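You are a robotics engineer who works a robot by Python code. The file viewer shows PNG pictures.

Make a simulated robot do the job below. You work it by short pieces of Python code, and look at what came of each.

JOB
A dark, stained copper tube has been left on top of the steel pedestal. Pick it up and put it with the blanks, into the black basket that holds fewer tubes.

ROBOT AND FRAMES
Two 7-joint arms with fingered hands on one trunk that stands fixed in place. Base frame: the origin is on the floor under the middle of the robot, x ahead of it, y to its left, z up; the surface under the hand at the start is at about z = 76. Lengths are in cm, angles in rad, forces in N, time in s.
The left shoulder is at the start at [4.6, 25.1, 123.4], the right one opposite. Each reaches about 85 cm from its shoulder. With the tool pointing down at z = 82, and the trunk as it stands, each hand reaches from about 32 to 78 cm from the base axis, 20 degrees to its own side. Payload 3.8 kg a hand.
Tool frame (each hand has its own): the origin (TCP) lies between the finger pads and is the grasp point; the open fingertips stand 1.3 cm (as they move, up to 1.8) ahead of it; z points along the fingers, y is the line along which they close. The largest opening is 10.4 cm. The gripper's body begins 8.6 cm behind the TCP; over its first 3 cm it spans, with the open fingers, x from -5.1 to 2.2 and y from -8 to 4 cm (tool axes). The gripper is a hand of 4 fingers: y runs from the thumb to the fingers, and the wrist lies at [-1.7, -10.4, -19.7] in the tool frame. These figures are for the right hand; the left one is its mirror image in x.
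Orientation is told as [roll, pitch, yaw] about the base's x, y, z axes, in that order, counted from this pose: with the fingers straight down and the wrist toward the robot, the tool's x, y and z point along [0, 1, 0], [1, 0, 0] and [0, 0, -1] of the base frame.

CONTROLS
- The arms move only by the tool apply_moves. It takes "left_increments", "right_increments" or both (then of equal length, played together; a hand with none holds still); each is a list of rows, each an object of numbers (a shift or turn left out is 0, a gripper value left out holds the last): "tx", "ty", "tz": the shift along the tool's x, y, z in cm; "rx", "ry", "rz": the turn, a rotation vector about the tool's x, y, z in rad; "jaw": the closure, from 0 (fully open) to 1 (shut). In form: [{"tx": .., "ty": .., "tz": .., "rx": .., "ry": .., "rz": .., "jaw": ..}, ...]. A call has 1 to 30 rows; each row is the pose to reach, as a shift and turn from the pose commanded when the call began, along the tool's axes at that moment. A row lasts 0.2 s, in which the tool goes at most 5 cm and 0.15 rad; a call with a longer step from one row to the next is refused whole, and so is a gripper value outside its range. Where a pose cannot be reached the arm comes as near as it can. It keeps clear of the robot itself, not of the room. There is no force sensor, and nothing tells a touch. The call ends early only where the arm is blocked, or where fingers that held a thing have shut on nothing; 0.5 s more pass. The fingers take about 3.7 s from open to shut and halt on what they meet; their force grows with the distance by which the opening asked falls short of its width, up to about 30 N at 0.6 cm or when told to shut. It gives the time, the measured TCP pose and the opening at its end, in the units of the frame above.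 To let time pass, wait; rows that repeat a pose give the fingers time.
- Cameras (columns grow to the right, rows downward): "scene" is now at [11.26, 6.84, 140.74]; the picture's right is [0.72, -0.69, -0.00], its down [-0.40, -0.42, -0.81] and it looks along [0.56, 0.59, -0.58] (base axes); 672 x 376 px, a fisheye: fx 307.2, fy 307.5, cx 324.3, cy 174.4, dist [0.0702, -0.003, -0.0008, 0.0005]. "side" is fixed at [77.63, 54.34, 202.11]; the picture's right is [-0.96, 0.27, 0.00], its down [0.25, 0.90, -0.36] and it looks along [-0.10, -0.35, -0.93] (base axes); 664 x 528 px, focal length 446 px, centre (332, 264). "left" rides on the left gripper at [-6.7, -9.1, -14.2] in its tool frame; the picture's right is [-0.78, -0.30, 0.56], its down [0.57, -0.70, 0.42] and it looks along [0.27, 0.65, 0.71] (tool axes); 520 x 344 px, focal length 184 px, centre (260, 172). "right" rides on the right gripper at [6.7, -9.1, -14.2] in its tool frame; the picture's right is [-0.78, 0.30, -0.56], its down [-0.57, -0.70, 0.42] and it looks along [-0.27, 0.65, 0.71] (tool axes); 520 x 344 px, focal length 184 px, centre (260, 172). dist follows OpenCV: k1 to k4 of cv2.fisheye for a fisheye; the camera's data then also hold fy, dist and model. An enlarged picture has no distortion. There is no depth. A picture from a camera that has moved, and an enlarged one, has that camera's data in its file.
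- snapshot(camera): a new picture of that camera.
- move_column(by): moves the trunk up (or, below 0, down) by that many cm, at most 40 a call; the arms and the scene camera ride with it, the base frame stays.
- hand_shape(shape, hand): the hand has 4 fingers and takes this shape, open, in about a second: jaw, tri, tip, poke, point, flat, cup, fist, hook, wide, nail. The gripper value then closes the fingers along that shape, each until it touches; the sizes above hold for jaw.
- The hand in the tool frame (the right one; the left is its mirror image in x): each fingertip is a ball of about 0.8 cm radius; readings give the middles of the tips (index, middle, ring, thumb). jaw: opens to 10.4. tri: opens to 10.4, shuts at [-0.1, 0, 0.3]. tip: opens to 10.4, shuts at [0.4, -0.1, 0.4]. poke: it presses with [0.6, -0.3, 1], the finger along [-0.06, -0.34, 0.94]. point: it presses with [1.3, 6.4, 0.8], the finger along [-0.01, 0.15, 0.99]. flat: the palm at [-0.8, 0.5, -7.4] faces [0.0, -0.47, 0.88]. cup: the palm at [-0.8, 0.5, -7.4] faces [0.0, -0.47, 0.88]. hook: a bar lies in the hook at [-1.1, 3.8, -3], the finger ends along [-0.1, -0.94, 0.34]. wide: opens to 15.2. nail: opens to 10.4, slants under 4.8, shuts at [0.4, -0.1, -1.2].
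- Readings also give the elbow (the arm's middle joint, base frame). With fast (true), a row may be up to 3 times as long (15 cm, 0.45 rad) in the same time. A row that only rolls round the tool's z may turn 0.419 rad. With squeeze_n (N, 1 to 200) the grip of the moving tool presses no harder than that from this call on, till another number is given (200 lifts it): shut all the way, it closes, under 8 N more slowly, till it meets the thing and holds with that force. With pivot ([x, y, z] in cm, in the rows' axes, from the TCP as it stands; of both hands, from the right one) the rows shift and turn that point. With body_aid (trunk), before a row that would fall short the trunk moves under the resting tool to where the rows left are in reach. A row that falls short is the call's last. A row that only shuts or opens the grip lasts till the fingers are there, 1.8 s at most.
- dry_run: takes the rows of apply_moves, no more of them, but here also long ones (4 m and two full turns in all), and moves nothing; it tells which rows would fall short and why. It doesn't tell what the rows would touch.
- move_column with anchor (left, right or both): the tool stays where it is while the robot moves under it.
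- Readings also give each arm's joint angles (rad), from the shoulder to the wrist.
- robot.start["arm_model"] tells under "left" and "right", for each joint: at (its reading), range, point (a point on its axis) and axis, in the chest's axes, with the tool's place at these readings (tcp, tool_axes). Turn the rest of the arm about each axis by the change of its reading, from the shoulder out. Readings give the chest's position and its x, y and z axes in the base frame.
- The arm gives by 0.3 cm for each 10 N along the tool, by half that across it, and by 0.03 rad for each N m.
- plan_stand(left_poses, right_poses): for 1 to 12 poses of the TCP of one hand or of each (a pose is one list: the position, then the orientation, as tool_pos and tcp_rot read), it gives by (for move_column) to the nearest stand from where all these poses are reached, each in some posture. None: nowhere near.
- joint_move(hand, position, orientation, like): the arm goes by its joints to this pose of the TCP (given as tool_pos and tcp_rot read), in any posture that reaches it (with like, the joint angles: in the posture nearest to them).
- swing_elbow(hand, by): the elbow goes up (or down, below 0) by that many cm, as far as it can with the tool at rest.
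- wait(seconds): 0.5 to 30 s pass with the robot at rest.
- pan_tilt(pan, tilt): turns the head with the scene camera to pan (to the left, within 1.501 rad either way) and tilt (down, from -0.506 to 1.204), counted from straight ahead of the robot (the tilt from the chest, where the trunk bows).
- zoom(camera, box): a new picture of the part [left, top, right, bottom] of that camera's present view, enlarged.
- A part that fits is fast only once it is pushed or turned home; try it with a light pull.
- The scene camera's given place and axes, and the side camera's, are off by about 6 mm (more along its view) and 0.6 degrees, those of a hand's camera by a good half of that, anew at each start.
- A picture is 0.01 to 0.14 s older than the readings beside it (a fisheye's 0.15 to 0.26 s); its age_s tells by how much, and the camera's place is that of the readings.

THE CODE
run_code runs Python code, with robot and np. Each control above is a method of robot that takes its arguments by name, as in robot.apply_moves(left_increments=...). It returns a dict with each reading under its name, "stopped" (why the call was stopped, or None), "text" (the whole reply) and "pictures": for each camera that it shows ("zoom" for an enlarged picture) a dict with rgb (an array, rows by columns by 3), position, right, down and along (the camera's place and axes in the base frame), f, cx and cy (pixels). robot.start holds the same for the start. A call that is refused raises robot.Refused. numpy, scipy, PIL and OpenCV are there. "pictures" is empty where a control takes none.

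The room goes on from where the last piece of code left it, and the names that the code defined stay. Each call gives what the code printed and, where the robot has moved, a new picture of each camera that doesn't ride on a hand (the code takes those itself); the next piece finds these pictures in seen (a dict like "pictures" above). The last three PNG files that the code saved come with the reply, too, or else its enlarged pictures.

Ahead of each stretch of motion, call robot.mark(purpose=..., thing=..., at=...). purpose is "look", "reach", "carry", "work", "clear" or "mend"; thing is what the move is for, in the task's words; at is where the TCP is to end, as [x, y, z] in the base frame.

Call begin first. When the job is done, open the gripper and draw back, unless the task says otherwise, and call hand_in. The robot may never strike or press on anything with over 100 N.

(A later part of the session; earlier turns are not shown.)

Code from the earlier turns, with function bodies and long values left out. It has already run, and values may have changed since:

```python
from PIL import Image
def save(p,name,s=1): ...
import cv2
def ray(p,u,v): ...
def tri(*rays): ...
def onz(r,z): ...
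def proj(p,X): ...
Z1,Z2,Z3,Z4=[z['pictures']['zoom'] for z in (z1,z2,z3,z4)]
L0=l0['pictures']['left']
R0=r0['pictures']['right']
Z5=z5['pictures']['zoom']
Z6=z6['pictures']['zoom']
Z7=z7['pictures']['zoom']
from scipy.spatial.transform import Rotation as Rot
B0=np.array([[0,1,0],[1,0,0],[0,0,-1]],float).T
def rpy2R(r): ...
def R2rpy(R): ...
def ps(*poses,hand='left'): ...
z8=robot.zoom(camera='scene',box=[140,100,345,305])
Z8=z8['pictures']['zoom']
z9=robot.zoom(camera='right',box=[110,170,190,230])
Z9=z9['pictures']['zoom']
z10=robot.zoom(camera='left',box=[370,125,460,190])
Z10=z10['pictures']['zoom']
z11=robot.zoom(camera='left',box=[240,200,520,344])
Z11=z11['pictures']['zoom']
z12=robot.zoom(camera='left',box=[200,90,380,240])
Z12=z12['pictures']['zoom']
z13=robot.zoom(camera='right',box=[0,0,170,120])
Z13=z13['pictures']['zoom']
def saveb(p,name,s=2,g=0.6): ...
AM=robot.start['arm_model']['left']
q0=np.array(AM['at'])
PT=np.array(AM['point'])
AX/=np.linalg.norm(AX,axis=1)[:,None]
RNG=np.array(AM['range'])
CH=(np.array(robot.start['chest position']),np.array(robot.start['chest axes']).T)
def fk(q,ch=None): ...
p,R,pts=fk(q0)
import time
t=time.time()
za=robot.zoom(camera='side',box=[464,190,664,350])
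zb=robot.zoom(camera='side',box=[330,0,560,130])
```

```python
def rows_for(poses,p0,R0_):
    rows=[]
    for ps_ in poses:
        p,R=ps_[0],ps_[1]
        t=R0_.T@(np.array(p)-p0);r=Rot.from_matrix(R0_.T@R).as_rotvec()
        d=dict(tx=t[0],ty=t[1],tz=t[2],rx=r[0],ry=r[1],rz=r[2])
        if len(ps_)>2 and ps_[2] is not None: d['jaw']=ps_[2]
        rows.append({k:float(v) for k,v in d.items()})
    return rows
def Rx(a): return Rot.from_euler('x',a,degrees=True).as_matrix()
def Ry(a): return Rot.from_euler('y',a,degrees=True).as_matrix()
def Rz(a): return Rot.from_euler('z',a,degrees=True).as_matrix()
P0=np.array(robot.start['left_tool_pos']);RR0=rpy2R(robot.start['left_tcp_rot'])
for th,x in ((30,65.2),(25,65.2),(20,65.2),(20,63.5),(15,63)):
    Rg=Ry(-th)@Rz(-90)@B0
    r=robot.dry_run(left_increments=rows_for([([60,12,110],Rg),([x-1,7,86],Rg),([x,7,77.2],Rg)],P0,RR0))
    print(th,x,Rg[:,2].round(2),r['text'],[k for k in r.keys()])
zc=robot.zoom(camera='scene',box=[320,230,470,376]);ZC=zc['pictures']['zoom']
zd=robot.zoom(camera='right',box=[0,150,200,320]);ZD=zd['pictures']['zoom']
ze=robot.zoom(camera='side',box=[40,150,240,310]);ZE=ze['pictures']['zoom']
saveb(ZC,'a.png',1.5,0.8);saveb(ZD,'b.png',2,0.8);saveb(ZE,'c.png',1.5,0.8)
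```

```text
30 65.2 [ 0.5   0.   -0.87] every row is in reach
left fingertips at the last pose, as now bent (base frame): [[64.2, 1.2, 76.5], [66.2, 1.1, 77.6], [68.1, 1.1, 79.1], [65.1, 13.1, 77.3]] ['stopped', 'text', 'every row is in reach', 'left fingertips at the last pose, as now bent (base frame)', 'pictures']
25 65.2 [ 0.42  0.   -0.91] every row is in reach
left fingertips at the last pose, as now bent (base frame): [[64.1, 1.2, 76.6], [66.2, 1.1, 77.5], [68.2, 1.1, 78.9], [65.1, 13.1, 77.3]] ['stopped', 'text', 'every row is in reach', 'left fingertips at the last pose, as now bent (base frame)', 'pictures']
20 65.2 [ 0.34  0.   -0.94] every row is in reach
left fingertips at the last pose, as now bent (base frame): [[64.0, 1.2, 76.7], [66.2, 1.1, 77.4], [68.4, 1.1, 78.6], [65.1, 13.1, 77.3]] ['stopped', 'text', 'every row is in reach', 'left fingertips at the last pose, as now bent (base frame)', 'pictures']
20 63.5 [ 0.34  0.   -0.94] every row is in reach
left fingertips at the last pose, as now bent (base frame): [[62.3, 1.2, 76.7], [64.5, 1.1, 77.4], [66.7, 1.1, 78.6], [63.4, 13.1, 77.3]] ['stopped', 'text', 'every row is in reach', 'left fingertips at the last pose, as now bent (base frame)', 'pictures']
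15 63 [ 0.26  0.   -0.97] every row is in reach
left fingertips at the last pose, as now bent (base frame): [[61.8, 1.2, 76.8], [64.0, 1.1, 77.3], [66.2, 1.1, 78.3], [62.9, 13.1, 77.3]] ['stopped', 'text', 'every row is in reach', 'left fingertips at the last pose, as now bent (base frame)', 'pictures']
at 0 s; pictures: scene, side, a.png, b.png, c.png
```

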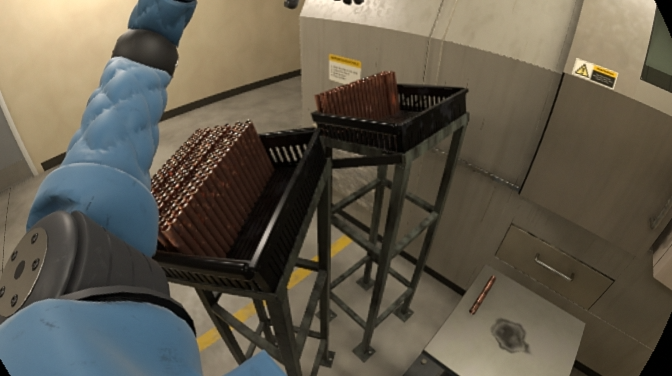

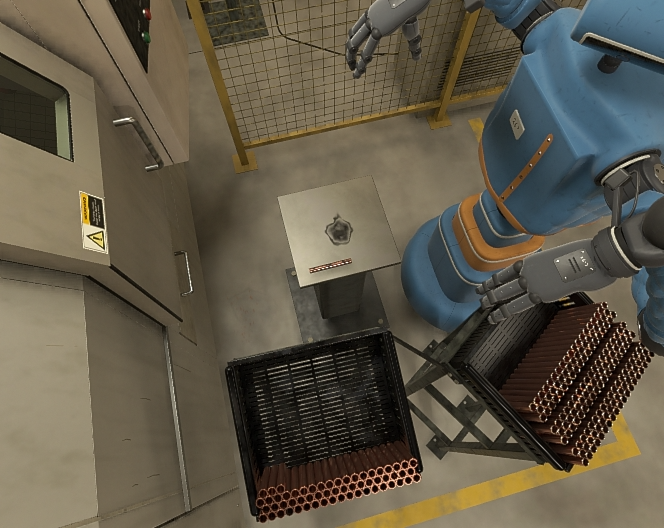

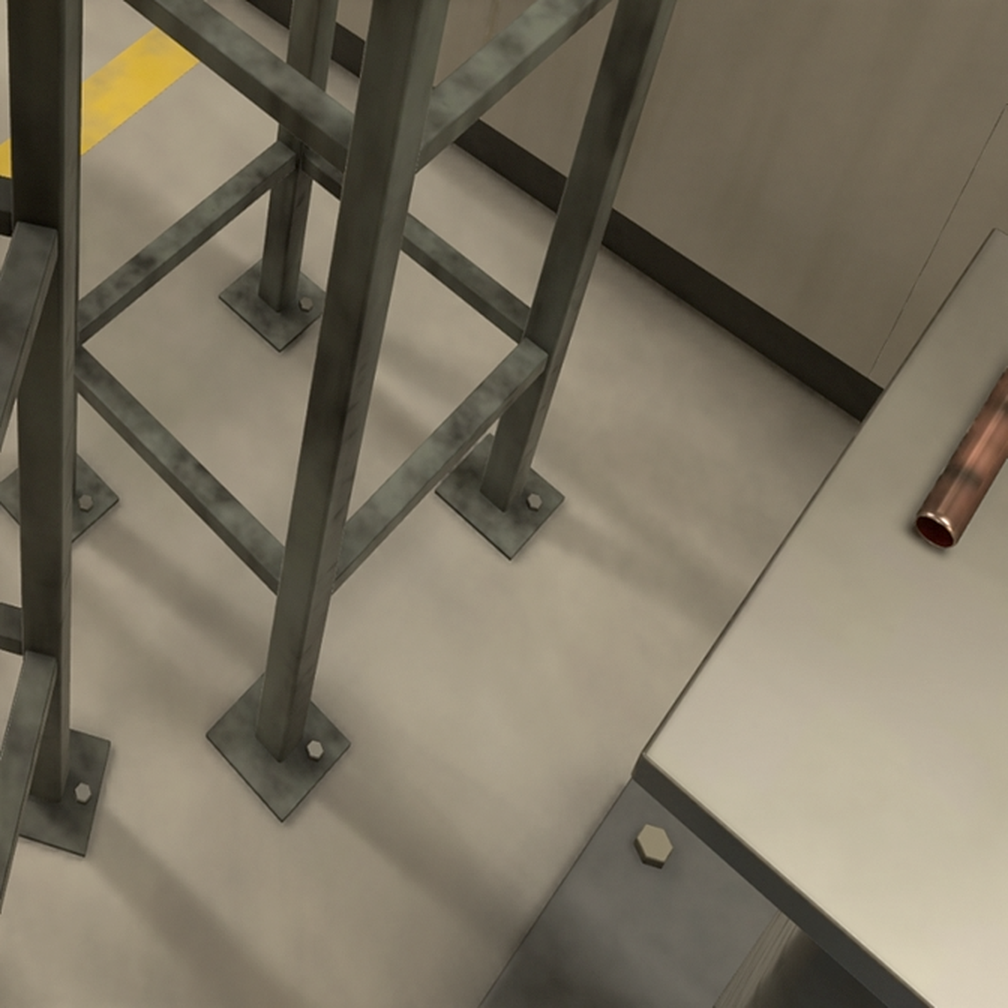

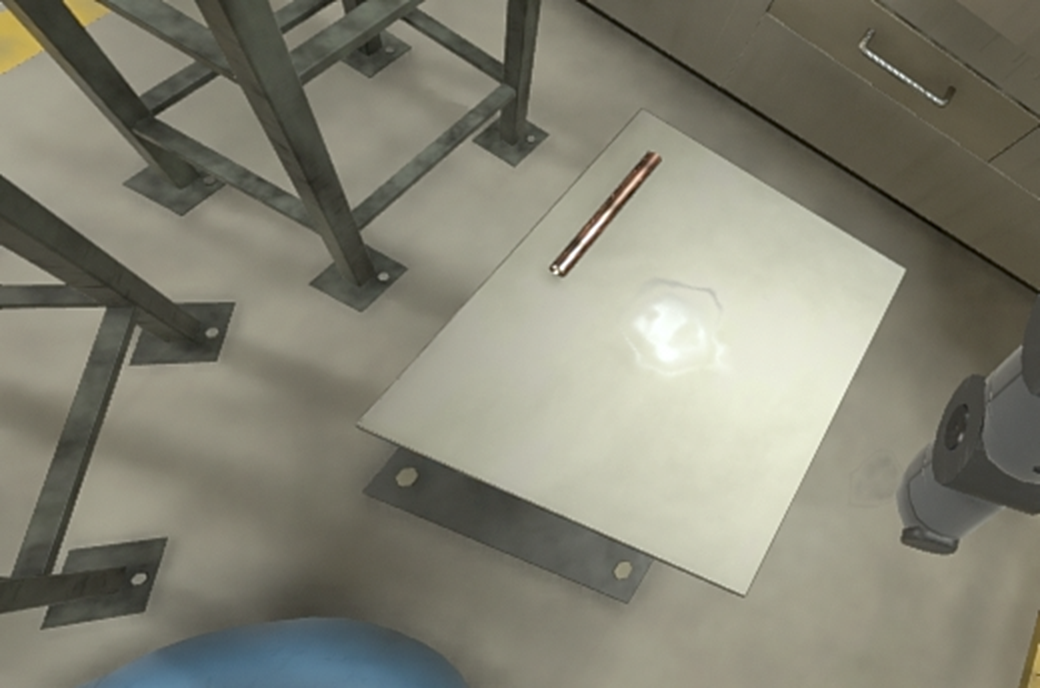

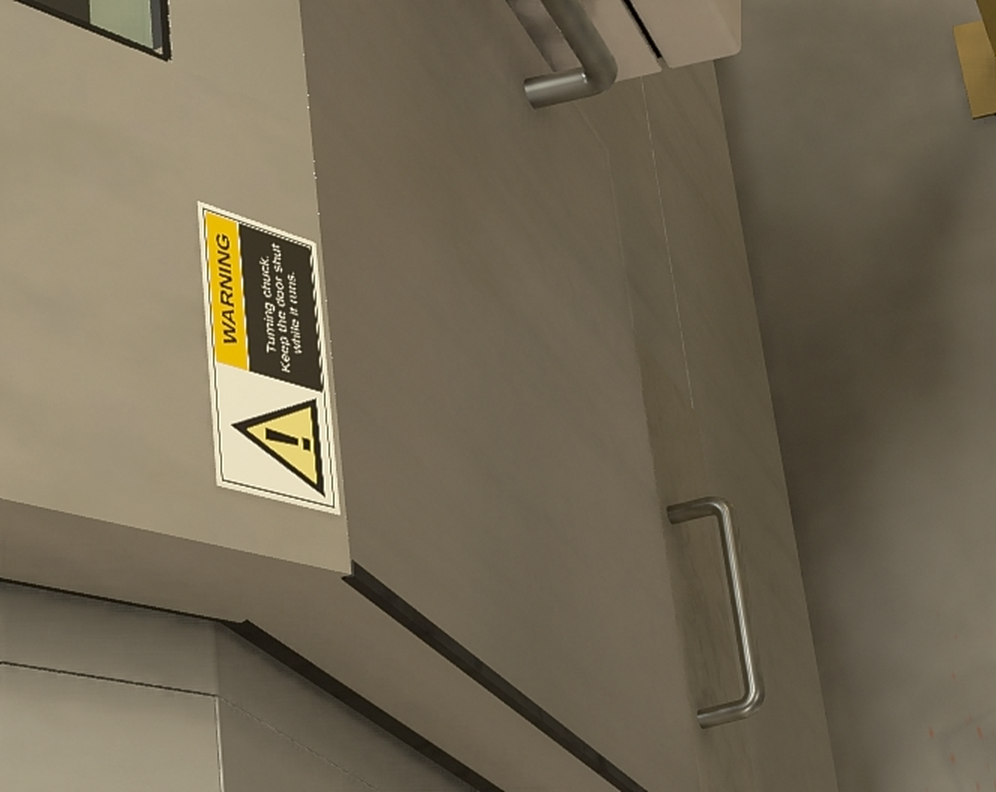

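```python
from scipy.optimize import least_squares
h=0.5;s=1/1.5
def S(P,u,v,k=1): return (P,(u+0.5)*k-0.5,(v+0.5)*k-0.5)
obs={
'pFL':[('side',S(Z5,49,444)),('scene',S(Z6,284,30)),('right',S(Z9,309,39)),('left',S(Z10,77,120))],
'pNL':[('side',S(Z1,563,365)),('scene',S(ZC,642,753,s)),('right',S(ZD,357,426,h)),('left',S(Z11,814,211,h))],
'pFR':[('side',S(Z1,95,121)),('scene',S(Z2,534,366)),('right',S(ZD,906,269,h)),('left',S(L0,931,186,h))],
'pNR':[('side',S(Z1,451,38)),('right',S(ZD,746,596,h))],
'tF':[('side',S(Z5,138,292)),('scene',S(Z6,376,166)),('right',S(Z9,327,108)),('left',S(Z10,166,114))],
'tN':[('side',S(Z5,533,195)),('scene',S(Z6,199,459)),('right',S(Z9,189,270)),('left',S(Z10,328,241))],
'boltNL':[('side',S(Z3,470,16)),('scene',S(ZC,654,844,s)),('right',S(ZD,406,477,h)),('left',S(Z11,711,340,h))],
'boltFL':[('side',S(Z3,296,61)),('left',S(Z11,551,164,h))],
'boltNR':[('right',S(ZD,623,570,h)),('left',S(Z11,952,232,h))],
'f1':[('scene',S(ZC,315,748,s)),('right',S(ZD,383,276,h)),('left',S(Z11,488,283,h))],
'f2':[('scene',S(ZC,534,501,s)),('right',S(ZD,530,139,h)),('left',S(Z11,397,152,h))],
'f3':[('scene',S(ZC,83,791,s)),('right',S(ZD,211,332,h)),('left',S(Z11,492,391,h)),('side',S(Z3,604,310))],
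'f4':[('right',S(ZD,139,579,h)),('left',S(Z11,709,521,h)),('side',S(Z3,594,77))],
'b1FR':[('side',S(Z3,91,116)),('scene',S(Z4,914,376,s)),('right',S(Z13,814,172,h)),('left',S(Z12,424,58,h))],
'b1NR':[('side',S(Z3,486,30)),('scene',S(Z4,525,589,s)),('right',S(Z13,14,402,h)),('left',S(Z12,617,368,h))],
'b1NL':[('side',S(Z3,570,402)),('scene',S(Z4,62,528,s))],
'tt1':[('side',S(Z3,560,404)),('scene',S(Z4,91,437,s))],
'tt3':[('side',S(Z3,550,367)),('scene',S(Z4,124,437,s))],
'tt4':[('side',S(Z3,178,442)),('scene',S(Z4,487,304,s))],
'b2F':[('side',S(Z7,177,228)),('scene',S(Z8,597,107)),('left',S(Z11,210,300,h))],
'b2t1':[('side',S(Z7,349,328)),('scene',S(Z8,391,86))],
'b2t2':[('side',S(Z7,521,84)),('scene',S(Z8,124,403))],
'w1':[('side',S(ZE,198,201,s)),('right',S(R0,568,122,h)),('scene',S(robot.start['pictures']['scene'],618,72))],
'w2':[('side',S(ZE,218,486,s)),('right',S(R0,515,68,h)),('scene',S(robot.start['pictures']['scene'],576,58))],
'w3':[('side',S(ZE,340,514,s)),('right',S(R0,495,92,h)),('scene',S(robot.start['pictures']['scene'],572,74))],
}
cams=['side','scene','right','left'];sig={'side':1,'scene':1,'right':0.6,'left':0.6}
def corr(P,e):
    Q=dict(P);M=np.array([P['right'],P['down'],P['along']]).T
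    Q['position']=np.array(P['position'])+M@e[:3]
    M2=M@Rot.from_rotvec(e[3:6]).as_matrix()
    Q['right'],Q['down'],Q['along']=M2.T
    return Q
def BA(obs,extra=None):
    names=list(obs)
    X0=np.array([tri(*[ray(*o) for c,o in obs[n]])[0] for n in names])
    def res(x):
        E={c:x[6*i:6*i+6] for i,c in enumerate(cams)};X=dict(zip(names,x[24:].reshape(-1,3)))
        r=[]
        for n in names:
            for c,(P,u,v) in obs[n]:
                r+=list((proj(corr(P,E[c]),X[n])-[u+0.5,v+0.5])/max(0.7,P['f']/1200))
        for c in cams:
            r+=list(E[c][:3]/(np.array([0.4,0.4,0.7])*sig[c]))+list(E[c][3:]/(0.007*sig[c]))
        for a in ('pNL','pFR','pNR'): r.append((X[a][2]-X['pFL'][2])/0.05)
        for a in ('tF','tN'): r.append((X[a][2]-0.8-X['pFL'][2])/0.05)
        for a in ('f1','f2','f3','f4'): r.append((X[a][2]-1.3)/0.6)
        r.append((X['b1FR'][2]-X['b1NR'][2])/0.1)
        r.append((X['pFL'][2]-76)/0.5)
        if extra: r+=extra(E,X)
        return np.array(r)
    so=least_squares(res,np.r_[np.zeros(24),X0.ravel()],loss='soft_l1',x_scale='jac')
    E={c:so.x[6*i:6*i+6] for i,c in enumerate(cams)};X=dict(zip(names,so.x[24:].reshape(-1,3)))
    print('rms',np.sqrt(np.mean(so.fun**2)),np.abs(so.fun).max())
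    return E,X
E,X=BA(obs)
for c in cams: print(c,E[c].round(4))
for n in X: print(n,X[n].round(2))
zz=X['b2F'][2]
print('b2 near corner',onz(ray(corr(Z8,E['scene']),410,515),zz), 'handle',onz(ray(corr(Z8,E['scene']),380,522),zz-1.2))
print('frame corner',onz(ray(corr(Z8,E['scene']),468,598),105))
Rg=Ry(-20)@Rz(-90)@B0
for x in (65,65.5,66,66.5,67,68,70):
    w=np.array([x,7,77.2])+Rg@np.array([1.68,-10.44,-19.65])
    print(x,np.linalg.norm(w-[4.6,25.1,123.3]).round(2),robot.dry_run(left_increments=rows_for([([60,12,110],Rg),([x-1,7,86],Rg),([x,7,77.2],Rg)],P0,RR0))['text'].split('left fingertips')[0])
```

```text
rms 16.52028712068758 124.30982816950363
side [ 0.4386 -0.4447  0.6423  0.0012 -0.0044 -0.0072]
scene [-0.0526  0.0979  0.5078 -0.0061 -0.0018  0.005 ]
right [ 0.0714  0.039  -0.2139 -0.0065 -0.0034 -0.0009]
left [-2.284e-01 -7.810e-02  8.928e-01  5.000e-04  5.000e-04 -0.000e+00]
pFL [75.45 10.84 76.04]
pNL [43.92 10.89 76.03]
pFR [ 75.5  -20.79  76.03]
pNR [ 43.87 -20.85  76.04]
tF [71.63  6.94 76.83]
tN [58.7   6.98 76.86]
boltNL [48.62 12.39 55.54]
boltFL [75.87 11.38  3.73]
boltNR [ 43.01 -21.69   2.47]
f1 [63.96 32.87  1.23]
f2 [92.9  31.86  1.1 ]
f3 [49.07 43.29  1.09]
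f4 [24.43 27.87  1.51]
b1FR [ 93.24  34.98 113.48]
b1NR [ 61.    36.12 112.57]
b1NL [ 62.13  65.02 105.49]
tt1 [ 63.69  64.36 110.32]
tt3 [ 63.66  61.74 111.04]
tt4 [ 91.43  59.41 112.28]
b2F [ 48.74  47.27 112.09]
b2t1 [ 38.98  58.12 113.32]
b2t2 [ 14.66  43.2  110.69]
w1 [112.5   -1.53 127.34]
w2 [112.58  10.81 127.15]
w3 [110.11  10.79 122.91]
b2 near corner [ 20.30503295  27.7146594  112.08520931] handle [ 19.63306346  29.1439676  110.88520931]
frame corner [ 21.92514757  27.37814156 105.        ]
65 62.0 every row is in reach

65.5 62.45 every row is in reach

66 62.9 left hand would fall short: row 3 (row 3: the arm is stretched; short by 0.7 cm and 0.0 rad; the last pose is in reach with the trunk moved by -10.0 cm; with body_aid the robot looks for a place from which the rows are in reach)

66.5 63.34 left hand would fall short: row 3 (row 3: the arm is stretched; short by 1.5 cm and 0.0 rad; the last pose is in reach with the trunk moved by -10.0 cm; with body_aid the robot looks for a place from which the rows are in reach)

67 63.79 left hand would fall short: row 3 (row 3: the arm is stretched; short by 2.4 cm and 0.0 rad; the last pose is in reach with the trunk moved by -10.0 cm; with body_aid the robot looks for a place from which the rows are in reach)

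68 64.69 left hand would fall short: row 3 (row 3: the arm is stretched; short by 4.3 cm and 0.0 rad; the last pose is in reach with the trunk moved by -15.0 cm; with body_aid the robot looks for a place from which the rows are in reach)

70 66.5 left hand would fall short: row 3 (row 3: the arm is stretched; short by 8.7 cm and 0.0 rad; the last pose is in reach with the trunk moved by -15.0 cm; with body_aid the robot looks for a place from which the rows are in reach)
at 0 s; pictures: scene, side
```

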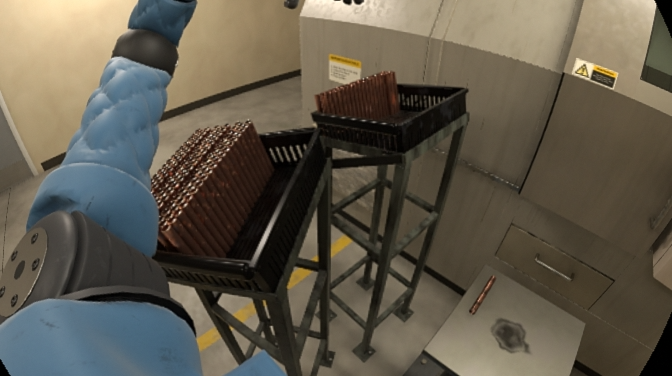

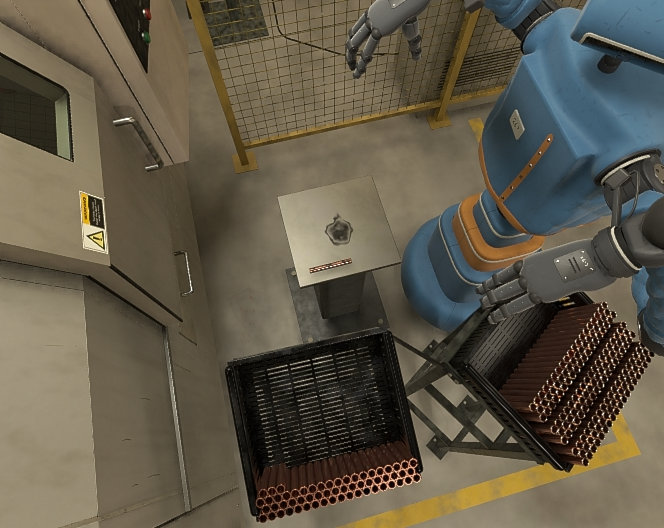

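```python
def showres():
    for n in obs:
        print(n,X[n].round(2),[(c,(proj(corr(P,E[c]),X[n])-[u+.5,v+.5]).round(1).tolist()) for c,(P,u,v) in obs[n]])
showres()
print(tri(*[ray(*o) for c,o in obs['boltNL']]))
```

```text
pFL [75.45 10.84 76.04] [('side', [3.6, 1.4]), ('scene', [0.5, -0.5]), ('right', [0.4, -0.1]), ('left', [0.0, 0.2])]
pNL [43.92 10.89 76.03] [('side', [0.6, 0.1]), ('scene', [0.2, 0.1]), ('right', [-0.4, -0.8]), ('left', [0.2, -0.2])]
pFR [ 75.5  -20.79  76.03] [('side', [0.5, -0.0]), ('scene', [0.2, -0.1]), ('right', [-0.0, 0.2]), ('left', [-0.3, 0.2])]
pNR [ 43.87 -20.85  76.04] [('side', [-0.9, 0.1]), ('right', [-0.2, 0.3])]
tF [71.63  6.94 76.83] [('side', [1.7, 3.1]), ('scene', [0.1, -0.7]), ('right', [0.5, -0.8]), ('left', [1.0, 0.4])]
tN [58.7   6.98 76.86] [('side', [-1.0, 3.0]), ('scene', [-0.3, -0.4]), ('right', [0.7, 0.8]), ('left', [-0.1, 0.3])]
boltNL [48.62 12.39 55.54] [('side', [1.2, -75.6]), ('scene', [-55.1, 0.3]), ('right', [1.5, -44.3]), ('left', [-0.2, -55.2])]
boltFL [75.87 11.38  3.73] [('side', [0.1, 0.2]), ('left', [0.1, -0.2])]
boltNR [ 43.01 -21.69   2.47] [('right', [-0.1, 0.4]), ('left', [-0.2, -0.2])]
f1 [63.96 32.87  1.23] [('scene', [0.1, 0.1]), ('right', [-0.3, -0.1]), ('left', [-0.0, -0.2])]
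f2 [92.9  31.86  1.1 ] [('scene', [0.3, -0.1]), ('right', [-0.2, -0.3]), ('left', [0.3, 0.6])]
f3 [49.07 43.29  1.09] [('scene', [-0.5, 0.0]), ('right', [-0.3, -0.0]), ('left', [-0.5, 0.1]), ('side', [-114.4, -109.9])]
f4 [24.43 27.87  1.51] [('right', [-0.2, 0.2]), ('left', [0.7, -0.6]), ('side', [-0.3, 1.2])]
b1FR [ 93.24  34.98 113.48] [('side', [-0.2, 0.2]), ('scene', [-0.0, 0.1]), ('right', [-0.1, 0.5]), ('left', [-0.2, 0.2])]
b1NR [ 61.    36.12 112.57] [('side', [-2.4, -1.0]), ('scene', [-0.3, 0.1]), ('right', [-0.4, -0.1]), ('left', [0.0, -1.2])]
b1NL [ 62.13  65.02 105.49] [('side', [0.2, 0.1]), ('scene', [0.2, 0.0])]
tt1 [ 63.69  64.36 110.32] [('side', [-0.5, -0.2]), ('scene', [-0.6, -0.1])]
tt3 [ 63.66  61.74 111.04] [('side', [0.3, 0.1]), ('scene', [0.3, 0.0])]
tt4 [ 91.43  59.41 112.28] [('side', [0.3, 0.2]), ('scene', [0.4, 0.0])]
b2F [ 48.74  47.27 112.09] [('side', [1.7, -0.1]), ('scene', [0.8, 0.4]), ('left', [-2.6, 0.1])]
b2t1 [ 38.98  58.12 113.32] [('side', [-0.1, -0.0]), ('scene', [-0.1, -0.0])]
b2t2 [ 14.66  43.2  110.69] [('side', [-0.2, -0.0]), ('scene', [-0.1, -0.0])]
w1 [112.5   -1.53 127.34] [('side', [0.0, -0.0]), ('right', [0.1, -0.1]), ('scene', [-0.1, 0.1])]
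w2 [112.58  10.81 127.15] [('side', [-0.1, -0.1]), ('right', [-1.3, 0.1]), ('scene', [0.3, -0.1])]
w3 [110.11  10.79 122.91] [('side', [-0.2, -0.2]), ('right', [-0.3, 1.8]), ('scene', [-0.5, -0.7])]
(array([47.16, 14.3 , 46.97]), [7.77, 9.28, 6.96, 7.83])
at 0 s; pictures: none, as the robot has not moved
```

```python
del obs['boltNL']; obs['f3']=obs['f3'][:3]
def BA(obs,extra=None):
    names=list(obs)
    X0=np.array([tri(*[ray(*o) for c,o in obs[n]])[0] for n in names])
    def res(x):
        E={c:x[6*i:6*i+6] for i,c in enumerate(cams)};X=dict(zip(names,x[24:].reshape(-1,3)))
        r=[]
        for n in names:
            for c,(P,u,v) in obs[n]:
                r+=list((proj(corr(P,E[c]),X[n])-[u+0.5,v+0.5])/max(0.7,P['f']/1200,P.get('sig',0)))
        for c in cams:
            r+=list(E[c][:3]/(np.array([0.4,0.4,0.7])*sig[c]))+list(E[c][3:]/(0.007*sig[c]))
        for a in ('pNL','pFR','pNR'): r.append((X[a][2]-X['pFL'][2])/0.05)
        for a in ('tF','tN'): r.append((X[a][2]-0.8-X['pFL'][2])/0.05)
        for a in ('f1','f2','f3','f4'): r.append((X[a][2]-1.3)/0.6)
        r.append((X['pFL'][2]-76)/0.5)
        if extra: r+=extra(E,X)
        return np.array(r)
    so=least_squares(res,np.r_[np.zeros(24),X0.ravel()],x_scale='jac')
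    E={c:so.x[6*i:6*i+6] for i,c in enumerate(cams)};X=dict(zip(names,so.x[24:].reshape(-1,3)))
    print('rms',np.sqrt(np.mean(so.fun**2)),np.abs(so.fun).max())
    return E,X
E,X=BA(obs)
for c in cams: print(c,E[c].round(4))
for n in X: print(n,X[n].round(2))
ex=X['b1FR']-X['b1NR'];ey=X['b1NL']-X['b1NR'];print(np.linalg.norm(ex),np.linalg.norm(ey))
ex/=np.linalg.norm(ex);ey/=np.linalg.norm(ey);ez=np.cross(ex,ey);print(ex,ey,ez,ex@ey)
ez/=np.linalg.norm(ez);ey=np.cross(ez,ex)
MB=np.array([ex,ey,ez]).T;OB=X['b1NR'].copy()
def toB(p): return MB.T@(np.array(p)-OB)
def frB(p): return OB+MB@np.array(p,float)
for n in ('tt1','tt3','tt4'): print(n,toB(X[n]).round(2))
def C(P,c): return corr(P,E[c])
tb=tri(ray(C(Z3,'side'),227,367),ray(C(Z13,'right'),330*.5,142*.5),ray(C(Z4,'scene'),486*s,533*s));print(tb,toB(tb[0]))
zf=robot.zoom(camera='side',box=[310,320,440,500]);ZF=zf['pictures']['zoom']
zg=robot.zoom(camera='scene',box=[360,85,430,140]);ZG=zg['pictures']['zoom']
zh=robot.zoom(camera='scene',box=[0,0,376,376]);ZH=zh['pictures']['zoom']
saveb(ZF,'a.png',1.5,0.55);saveb(ZG,'b.png',1.5,0.55);saveb(ZH,'c.png',1.5,0.8)
```

```text
rms 0.6066639999189921 2.078774143087969
side [ 3.850e-01 -5.623e-01  3.751e-01 -1.000e-04 -5.500e-03 -8.100e-03]
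scene [-0.0953  0.3028  0.4756 -0.0043 -0.0008  0.0021]
right [ 0.1494  0.0803 -0.253  -0.0047 -0.0023 -0.0013]
left [-0.3133 -0.0407  0.8009  0.0019 -0.     -0.0011]
pFL [75.67 10.78 75.94]
pNL [44.03 10.79 75.93]
pFR [ 75.77 -20.94  75.94]
pNR [ 44.03 -20.98  75.94]
tF [71.83  6.87 76.73]
tN [58.85  6.89 76.76]
boltFL [76.18 11.36  3.29]
boltNR [ 43.26 -21.9    2.2 ]
f1 [64.22 32.74  1.29]
f2 [93.2  31.75  1.18]
f3 [49.3  43.01  1.39]
f4 [24.61 27.8   1.27]
b1FR [ 93.41  35.02 113.53]
b1NR [ 61.07  36.16 112.48]
b1NL [ 62.2   65.12 105.37]
tt1 [ 63.76  64.45 110.22]
tt3 [ 63.73  61.83 110.94]
tt4 [ 91.61  59.52 112.28]
b2F [ 48.76  47.26 111.95]
b2t1 [ 38.95  58.15 113.17]
b2t2 [ 14.59  43.13 110.51]
w1 [112.77  -1.55 127.47]
w2 [112.84  10.8  127.28]
w3 [110.32  10.85 123.12]
32.381938088603476 29.833873733069765
[ 0.99885643 -0.03524549  0.03230462] [ 0.03806049  0.97039466 -0.23850702] [-0.02294194  0.2394638   0.97062641] -0.0038899493538585043
tt1 [ 1.62 28.1   4.51]
tt3 [ 1.7  25.38  4.58]
tt4 [29.67 23.99  4.69]
(array([88.51, 55.67, 99.74]), [0.07, 0.15, 0.16]) [26.3118082  23.11433776 -8.32791876]
at 0 s; pictures: a.png, b.png, c.png
```

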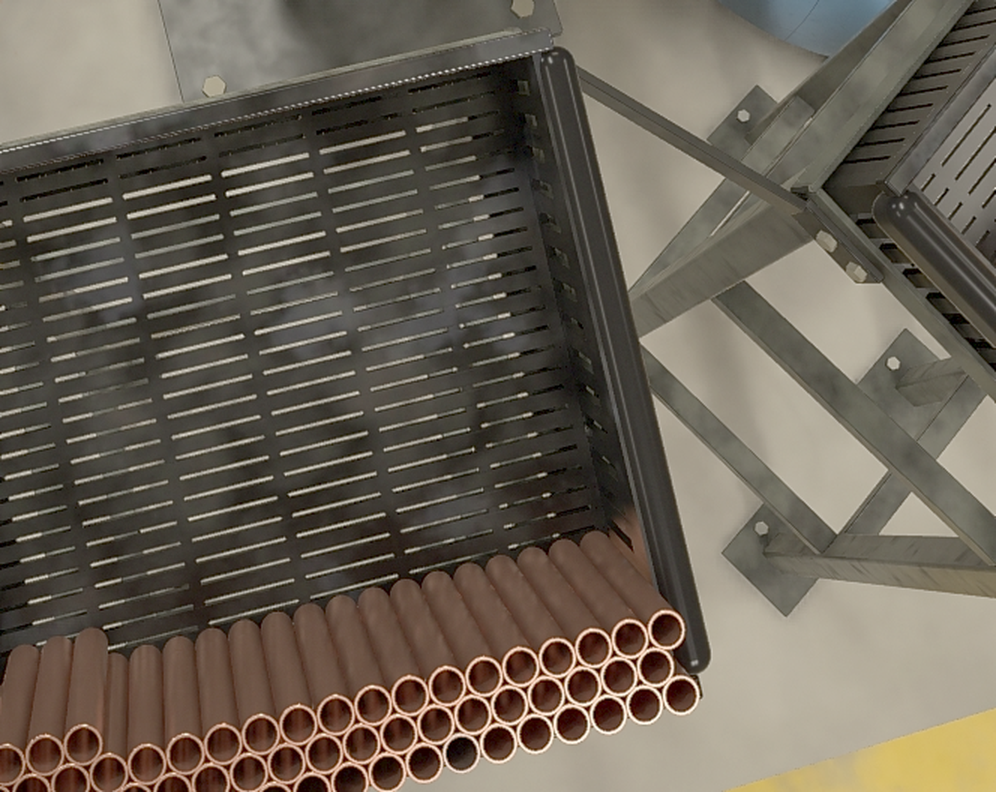

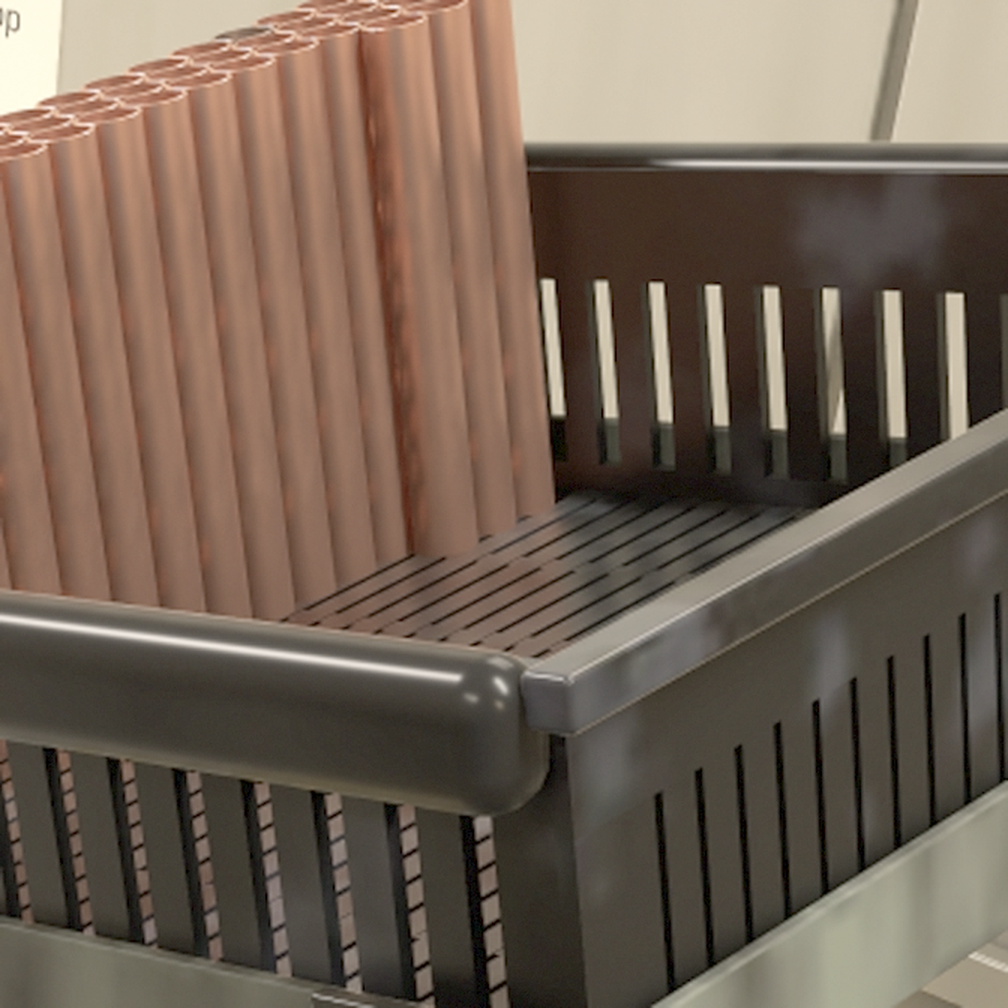

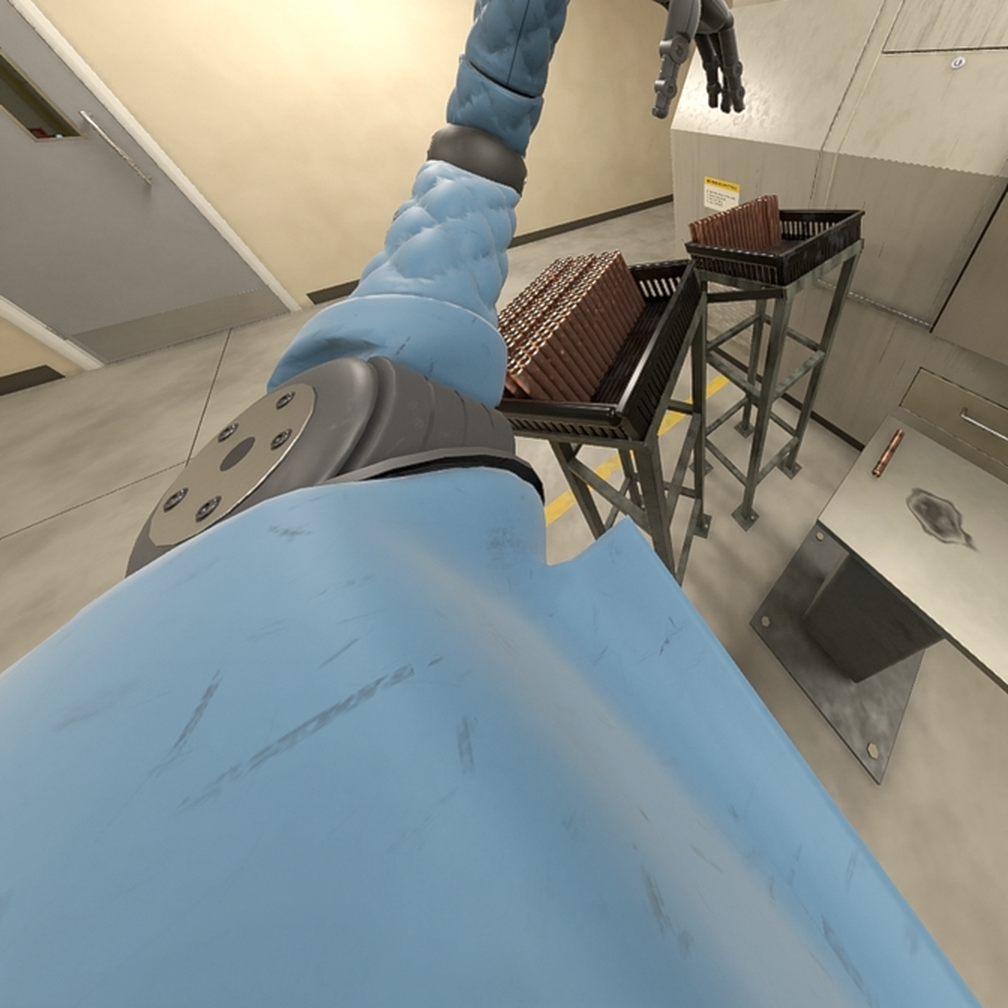

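```python
for z in (110,110.5,111,111.5):
    c_=onz(ray(C(Z8,'scene'),409,513),z);print(z,c_.round(2),np.linalg.norm(c_-X['b2F']).round(2))
def raydist(r,a,d):
    o,u=r;d=d/np.linalg.norm(d);n=np.cross(u,d);n/=np.linalg.norm(n)
    tt=np.linalg.lstsq(np.array([u,-d]).T,a-o,rcond=None)[0]
    return round(float((o-a)@n),2),round(float(tt[1]),1)
_,_,pts=fk(q0)
for uv in ((268,385),(300,328),(352,296),(362,268),(392,220),(420,165),(432,138),(500,400),(505,350),(497,320),(503,270),(515,220),(521,192),(525,165)):
    print(uv,raydist(ray(C(ZH,'scene'),uv[0]*s,uv[1]*s),pts[1],pts[2]-pts[1]))
for uv in ((447,110),(458,58),(475,5),(541,118),(547,60),(567,5)):
    print('fore',uv,raydist(ray(C(ZH,'scene'),uv[0]*s,uv[1]*s),pts[5],pts[4]-pts[5]))
# basket 2 other features
print('handle low end',onz(ray(C(Z7,'side'),422,474),104.5),'rim low far',onz(ray(C(Z7,'side'),436,485),104.8))
```

```text
110 [ 20.89  29.16 110.  ] 33.29
110.5 [ 20.73  28.79 110.5 ] 33.59
111 [ 20.58  28.42 111.  ] 33.91
111.5 [ 20.42  28.06 111.5 ] 34.24
(268, 385) (-4.86, 4.5)
(300, 328) (-5.09, 8.2)
(352, 296) (-3.92, 11.8)
(362, 268) (-4.23, 14.5)
(392, 220) (-4.25, 21.1)
(420, 165) (-4.68, 31.5)
(432, 138) (-5.1, 38.3)
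(500, 400) (5.68, 4.6)
(505, 350) (5.59, 9.0)
(497, 320) (4.73, 12.3)
(503, 270) (4.55, 19.0)
(515, 220) (4.89, 28.3)
(521, 192) (5.06, 35.3)
(525, 165) (5.05, 43.8)
fore (447, 110) (3.55, 26.0)
fore (458, 58) (3.4, 20.8)
fore (475, 5) (2.88, 15.9)
fore (541, 118) (-4.56, 22.2)
fore (547, 60) (-3.49, 16.6)
fore (567, 5) (-3.71, 11.5)
handle low end [ 34.18645024  70.76747887 104.5       ] rim low far [ 33.56725193  71.76906163 104.8       ]
at 0 s; pictures: none, as the robot has not moved
```

```python
from scipy.spatial import cKDTree
def seg(a,b,d=0.5):
    a=np.array(a,float);b=np.array(b,float);n=max(2,int(np.linalg.norm(b-a)/d)+1);return a+np.linspace(0,1,n)[:,None]*(b-a)
def boxpts(O,M,lo,hi,d=0.7):
    g=[np.linspace(lo[i],hi[i],max(2,int((hi[i]-lo[i])/d)+1)) for i in range(3)]
    G=np.array(np.meshgrid(*g)).reshape(3,-1).T
    m=np.zeros(len(G),bool)
    for i in range(3): m|=(G[:,i]==g[i][0])|(G[:,i]==g[i][-1])
    return O+G[m]@M.T
O2=np.array([20.6,28.4,111.]);e1=X['b2F']-O2;L2=np.linalg.norm(e1);e1/=L2
e2=np.array([33.6,71.8,104.8])-X['b2F'];e2-=e1*(e1@e2);e2/=np.linalg.norm(e2);M2=np.array([e1,e2,np.cross(e1,e2)]).T
print([(M2.T@(X[n]-O2)).round(1) for n in('b2t1','b2t2')])
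ob2=np.vstack([boxpts(O2,M2,[-1.2,0,-9.5],[L2+1.2,30,0]),boxpts(O2,M2,[1,14,0],[L2-1,29,5.2]),boxpts(np.array([23,30,0]),np.eye(3),[-2,-2,60],[2,2,102]),boxpts(np.array([48,45.5,0]),np.eye(3),[-2,-2,60],[2,2,102]),seg([50,45.5,104.5],[61,34.5,105])])
ob1=np.vstack([boxpts(OB,MB,[-1.3,0,-9.5],[0.8,30,0.2]),boxpts(OB,MB,[31.6,0,-9.5],[33.6,30,0.2]),boxpts(OB,MB,[0,-0.3,-9.5],[32.4,1.2,0]),boxpts(OB,MB,[0.8,24.6,-8.3],[31.6,30,4.7]),boxpts(np.array([62.5,35.5,0]),np.eye(3),[-2,-2,60],[2,2,103])])
T1=cKDTree(ob1);T2=cKDTree(ob2)
OFF=P0-fk(q0)[0]
def ik(p,R,qi,q3=None,w=1e-3):
    def f(q):
        pp,RR,_=fk(q)
        r=list(pp+OFF-p)+list(20*Rot.from_matrix(R.T@RR).as_rotvec())+list(w*(q-qi))
        if q3 is not None: r.append(5*(q[2]-q3))
        return r
    lo=RNG[:,0]-0.01;hi=RNG[:,1]+0.01;lo[3]=0.2
    so=least_squares(f,np.clip(qi,lo+1e-4,hi-1e-4),bounds=(lo,hi))
    return so.x,np.linalg.norm(so.fun[:6])
def armclear(q):
    p,R,pt=fk(q);u=(pt[2]-pt[1]);u/=np.linalg.norm(u);v=pt[4]-pt[5];v/=np.linalg.norm(v)
    up=seg(pt[1],pt[1]+32*u);fo=seg(pt[5],pt[5]+29*v)
    o=[]
    for T in (T2,T1):
        o.append(min(T.query(up)[0].min()-5.2,T.query(pt[3])[0]-5.2,T.query(fo)[0].min()-4.3))
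    return np.round(o,1)
for th,x in ((30,65.3),(25,65.3),(22,65.3),(20,63.5),(15,62.5)):
    Rg=Ry(-th)@Rz(-90)@B0
    print(th,x)
    for q3 in (-2.5,-2,-1.5,-1,-0.5,0,0.5):
        q,e=ik(np.array([x,6.9,77.3]),Rg,np.array([1.2,0,q3,0.7,1.5,-1,0.]),q3)
        print('  ',q.round(2),round(e,2),fk(q)[2][3].round(1),armclear(q))
```

```text
[array([31.9, 13.8,  4.7]), array([ 3.2, 15.3,  3.2])]
30 65.3
   [ 1.39  0.18 -2.22  0.84  2.87 -0.27 -2.  ] 0.71 [ 35.3  28.5 113.6] [ 1.7 11.8]
   [ 1.3   0.22 -2.    0.81  2.57 -0.33 -1.89] 0.0 [ 34.4  29.6 111.6] [-0.9 11.2]
   [ 1.12  0.26 -1.5   0.81  1.85 -0.49 -1.59] 0.0 [ 32.4  30.4 107.6] [-4.9 11.3]
   [ 0.94  0.2  -1.    0.81  1.38 -0.69 -1.58] 0.0 [ 30.1  29.  103.8] [-4.9 11.8]
   [ 0.8   0.05 -0.5   0.81  0.99 -0.88 -1.69] 0.0 [ 28.2  25.5 101.1] [-4.8 12.3]
   [ 0.75 -0.14 -0.    0.81  0.6  -1.04 -1.88] 0.0 [ 27.1  20.6 100.5] [-0.5 12.3]
   [ 0.8  -0.33  0.5   0.81  0.22 -1.13 -2.1 ] 0.0 [ 27.3  16.  102.1] [ 3.9 12.3]
25 65.3
   [ 1.38  0.13 -2.23  0.72  2.87 -0.41 -1.93] 0.62 [ 35.3  27.1 113.3] [ 2.  11.4]
   [ 1.3   0.17 -2.    0.68  2.6  -0.47 -1.86] 0.0 [ 34.6  27.9 111.4] [-0.1 10.8]
   [ 1.15  0.2  -1.5   0.68  1.95 -0.6  -1.65] 0.0 [ 33.   28.5 108.2] [-3.4 10.9]
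   [ 0.99  0.15 -1.    0.68  1.45 -0.77 -1.61] 0.0 [ 31.3  27.4 105.1] [-4.8 11.4]
   [ 0.88  0.03 -0.5   0.68  1.02 -0.94 -1.69] 0.0 [ 29.8  24.6 103. ] [-3.7 11.9]
   [ 0.84 -0.14 -0.    0.68  0.6  -1.07 -1.84] 0.0 [ 29.   20.8 102.4] [-0.4 12. ]
   [ 0.88 -0.29  0.5   0.68  0.2  -1.14 -2.02] 0.0 [ 29.1  17.1 103.6] [ 3. 12.]
22 65.3
   [ 1.37  0.1  -2.23  0.62  2.87 -0.51 -1.9 ] 0.6 [ 35.2  26.  112.8] [ 2.1 11.3]
   [ 1.29  0.12 -2.    0.57  2.63 -0.57 -1.86] 0.0 [ 34.6  26.4 111.2] [ 0.4 10.8]
   [ 1.16  0.15 -1.5   0.57  2.01 -0.68 -1.69] 0.0 [ 33.4  26.9 108.6] [-2.4 10.8]
   [ 1.03  0.1  -1.    0.57  1.5  -0.82 -1.65] 0.0 [ 32.   26.  106.1] [-3.7 11.2]
   [ 0.94  0.   -0.5   0.57  1.04 -0.96 -1.71] 0.0 [ 30.9  23.8 104.5] [-2.8 11.7]
   [ 0.9  -0.13 -0.    0.57  0.61 -1.07 -1.83] 0.0 [ 30.3  20.9 104. ] [-0.2 11.9]
   [ 0.94 -0.26  0.5   0.57  0.19 -1.13 -1.98] 0.0 [ 30.3  18.1 104.9] [ 2.4 11.9]
20 63.5
   [ 1.41  0.14 -2.26  0.76  2.87 -0.46 -1.86] 0.5 [ 35.5  27.5 114. ] [ 2.5 11.3]
   [ 1.32  0.19 -2.    0.73  2.54 -0.52 -1.74] 0.0 [ 34.7  28.5 111.9] [-0.1 10.8]
   [ 1.15  0.22 -1.5   0.73  1.91 -0.67 -1.55] 0.0 [ 33.   29.2 108.4] [-3.8 10.8]
   [ 0.99  0.17 -1.    0.73  1.43 -0.85 -1.52] 0.0 [ 31.2  28.  105. ] [-5.1 11.4]
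   [ 0.87  0.04 -0.5   0.73  1.   -1.02 -1.6 ] 0.0 [ 29.5  24.9 102.6] [-4.  11.9]
   [ 0.82 -0.14 -0.    0.73  0.57 -1.16 -1.76] 0.0 [ 28.6  20.7 102. ] [-0.4 12. ]
   [ 0.87 -0.31  0.5   0.73  0.16 -1.23 -1.95] 0.0 [ 28.7  16.7 103.4] [ 3.3 12. ]
15 62.5
   [ 1.4   0.12 -2.27  0.7   2.87 -0.56 -1.8 ] 0.45 [ 35.5  26.8 113.9] [ 2.6 11.2]
   [ 1.32  0.17 -2.    0.67  2.54 -0.62 -1.7 ] 0.0 [ 34.8  27.8 111.9] [ 0.3 10.6]
   [ 1.16  0.19 -1.5   0.67  1.95 -0.76 -1.53] 0.0 [ 33.3  28.4 108.7] [-3.1 10.7]
   [ 1.01  0.14 -1.    0.67  1.46 -0.92 -1.5 ] 0.0 [ 31.6  27.3 105.6] [-4.5 11.2]
   [ 0.9   0.03 -0.5   0.67  1.01 -1.09 -1.57] 0.0 [ 30.2  24.5 103.5] [-3.5 11.7]
   [ 0.86 -0.14 -0.    0.67  0.57 -1.21 -1.71] 0.0 [ 29.4  20.8 102.9] [-0.3 11.9]
   [ 0.9  -0.29  0.5   0.67  0.14 -1.28 -1.88] 0.0 [ 29.5  17.2 104.1] [ 2.9 11.9]
at 0 s; pictures: none, as the robot has not moved
```

```python
r1=ray(C(Z11,'left'),215*h,303*h);r2=ray(C(Z11,'left'),610*h,555*h)
n_=np.cross(r1[1],r2[1]);o,d=ray(C(Z8,'scene'),409,513)
c_=o+d*((r1[0]-o)@n_)/(d@n_);print('corner by left cam line',c_)
e=X['b2t1']-X['b2t2'];e/=np.linalg.norm(e);print('by parallel',X['b2F']-32.4*e)
zi=robot.zoom(camera='side',box=[520,270,620,350]);ZI=zi['pictures']['zoom']
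zj=robot.zoom(camera='left',box=[340,270,450,344]);ZJ=zj['pictures']['zoom']
zk=robot.zoom(camera='scene',box=[215,240,305,330]);ZK=zk['pictures']['zoom']
def overlay(P,c,ptsl,name,s=1.5,g=0.6):
    a=(255*(P['rgb']/255.)**g).astype(np.uint8)
    a=cv2.resize(a,None,fx=s,fy=s,interpolation=cv2.INTER_CUBIC)
    for i,pl in enumerate(ptsl):
        for p_ in np.atleast_2d(pl):
            u=proj(C(P,c),p_)*s
            if abs(u).max()<1e4: cv2.circle(a,(int(u[0]),int(u[1])),2,[(255,0,0),(0,255,0),(0,200,255),(255,255,0)][i%4],-1)
    Image.fromarray(a).save(name)
cc=X['b2F']-32.4*e
for P,c,nm,sc in ((ZI,'side','a.png',1.5),(ZJ,'left','b.png',2),(ZK,'scene','c.png',1.5)):
    overlay(P,c,[seg(cc,X['b2F'],2),c_],nm,sc)
```

```text
corner by left cam line [ 20.62616963  28.54067011 110.84115938]
by parallel [ 21.29727537  30.32707248 108.95695285]
at 0 s; pictures: a.png, b.png, c.png
```

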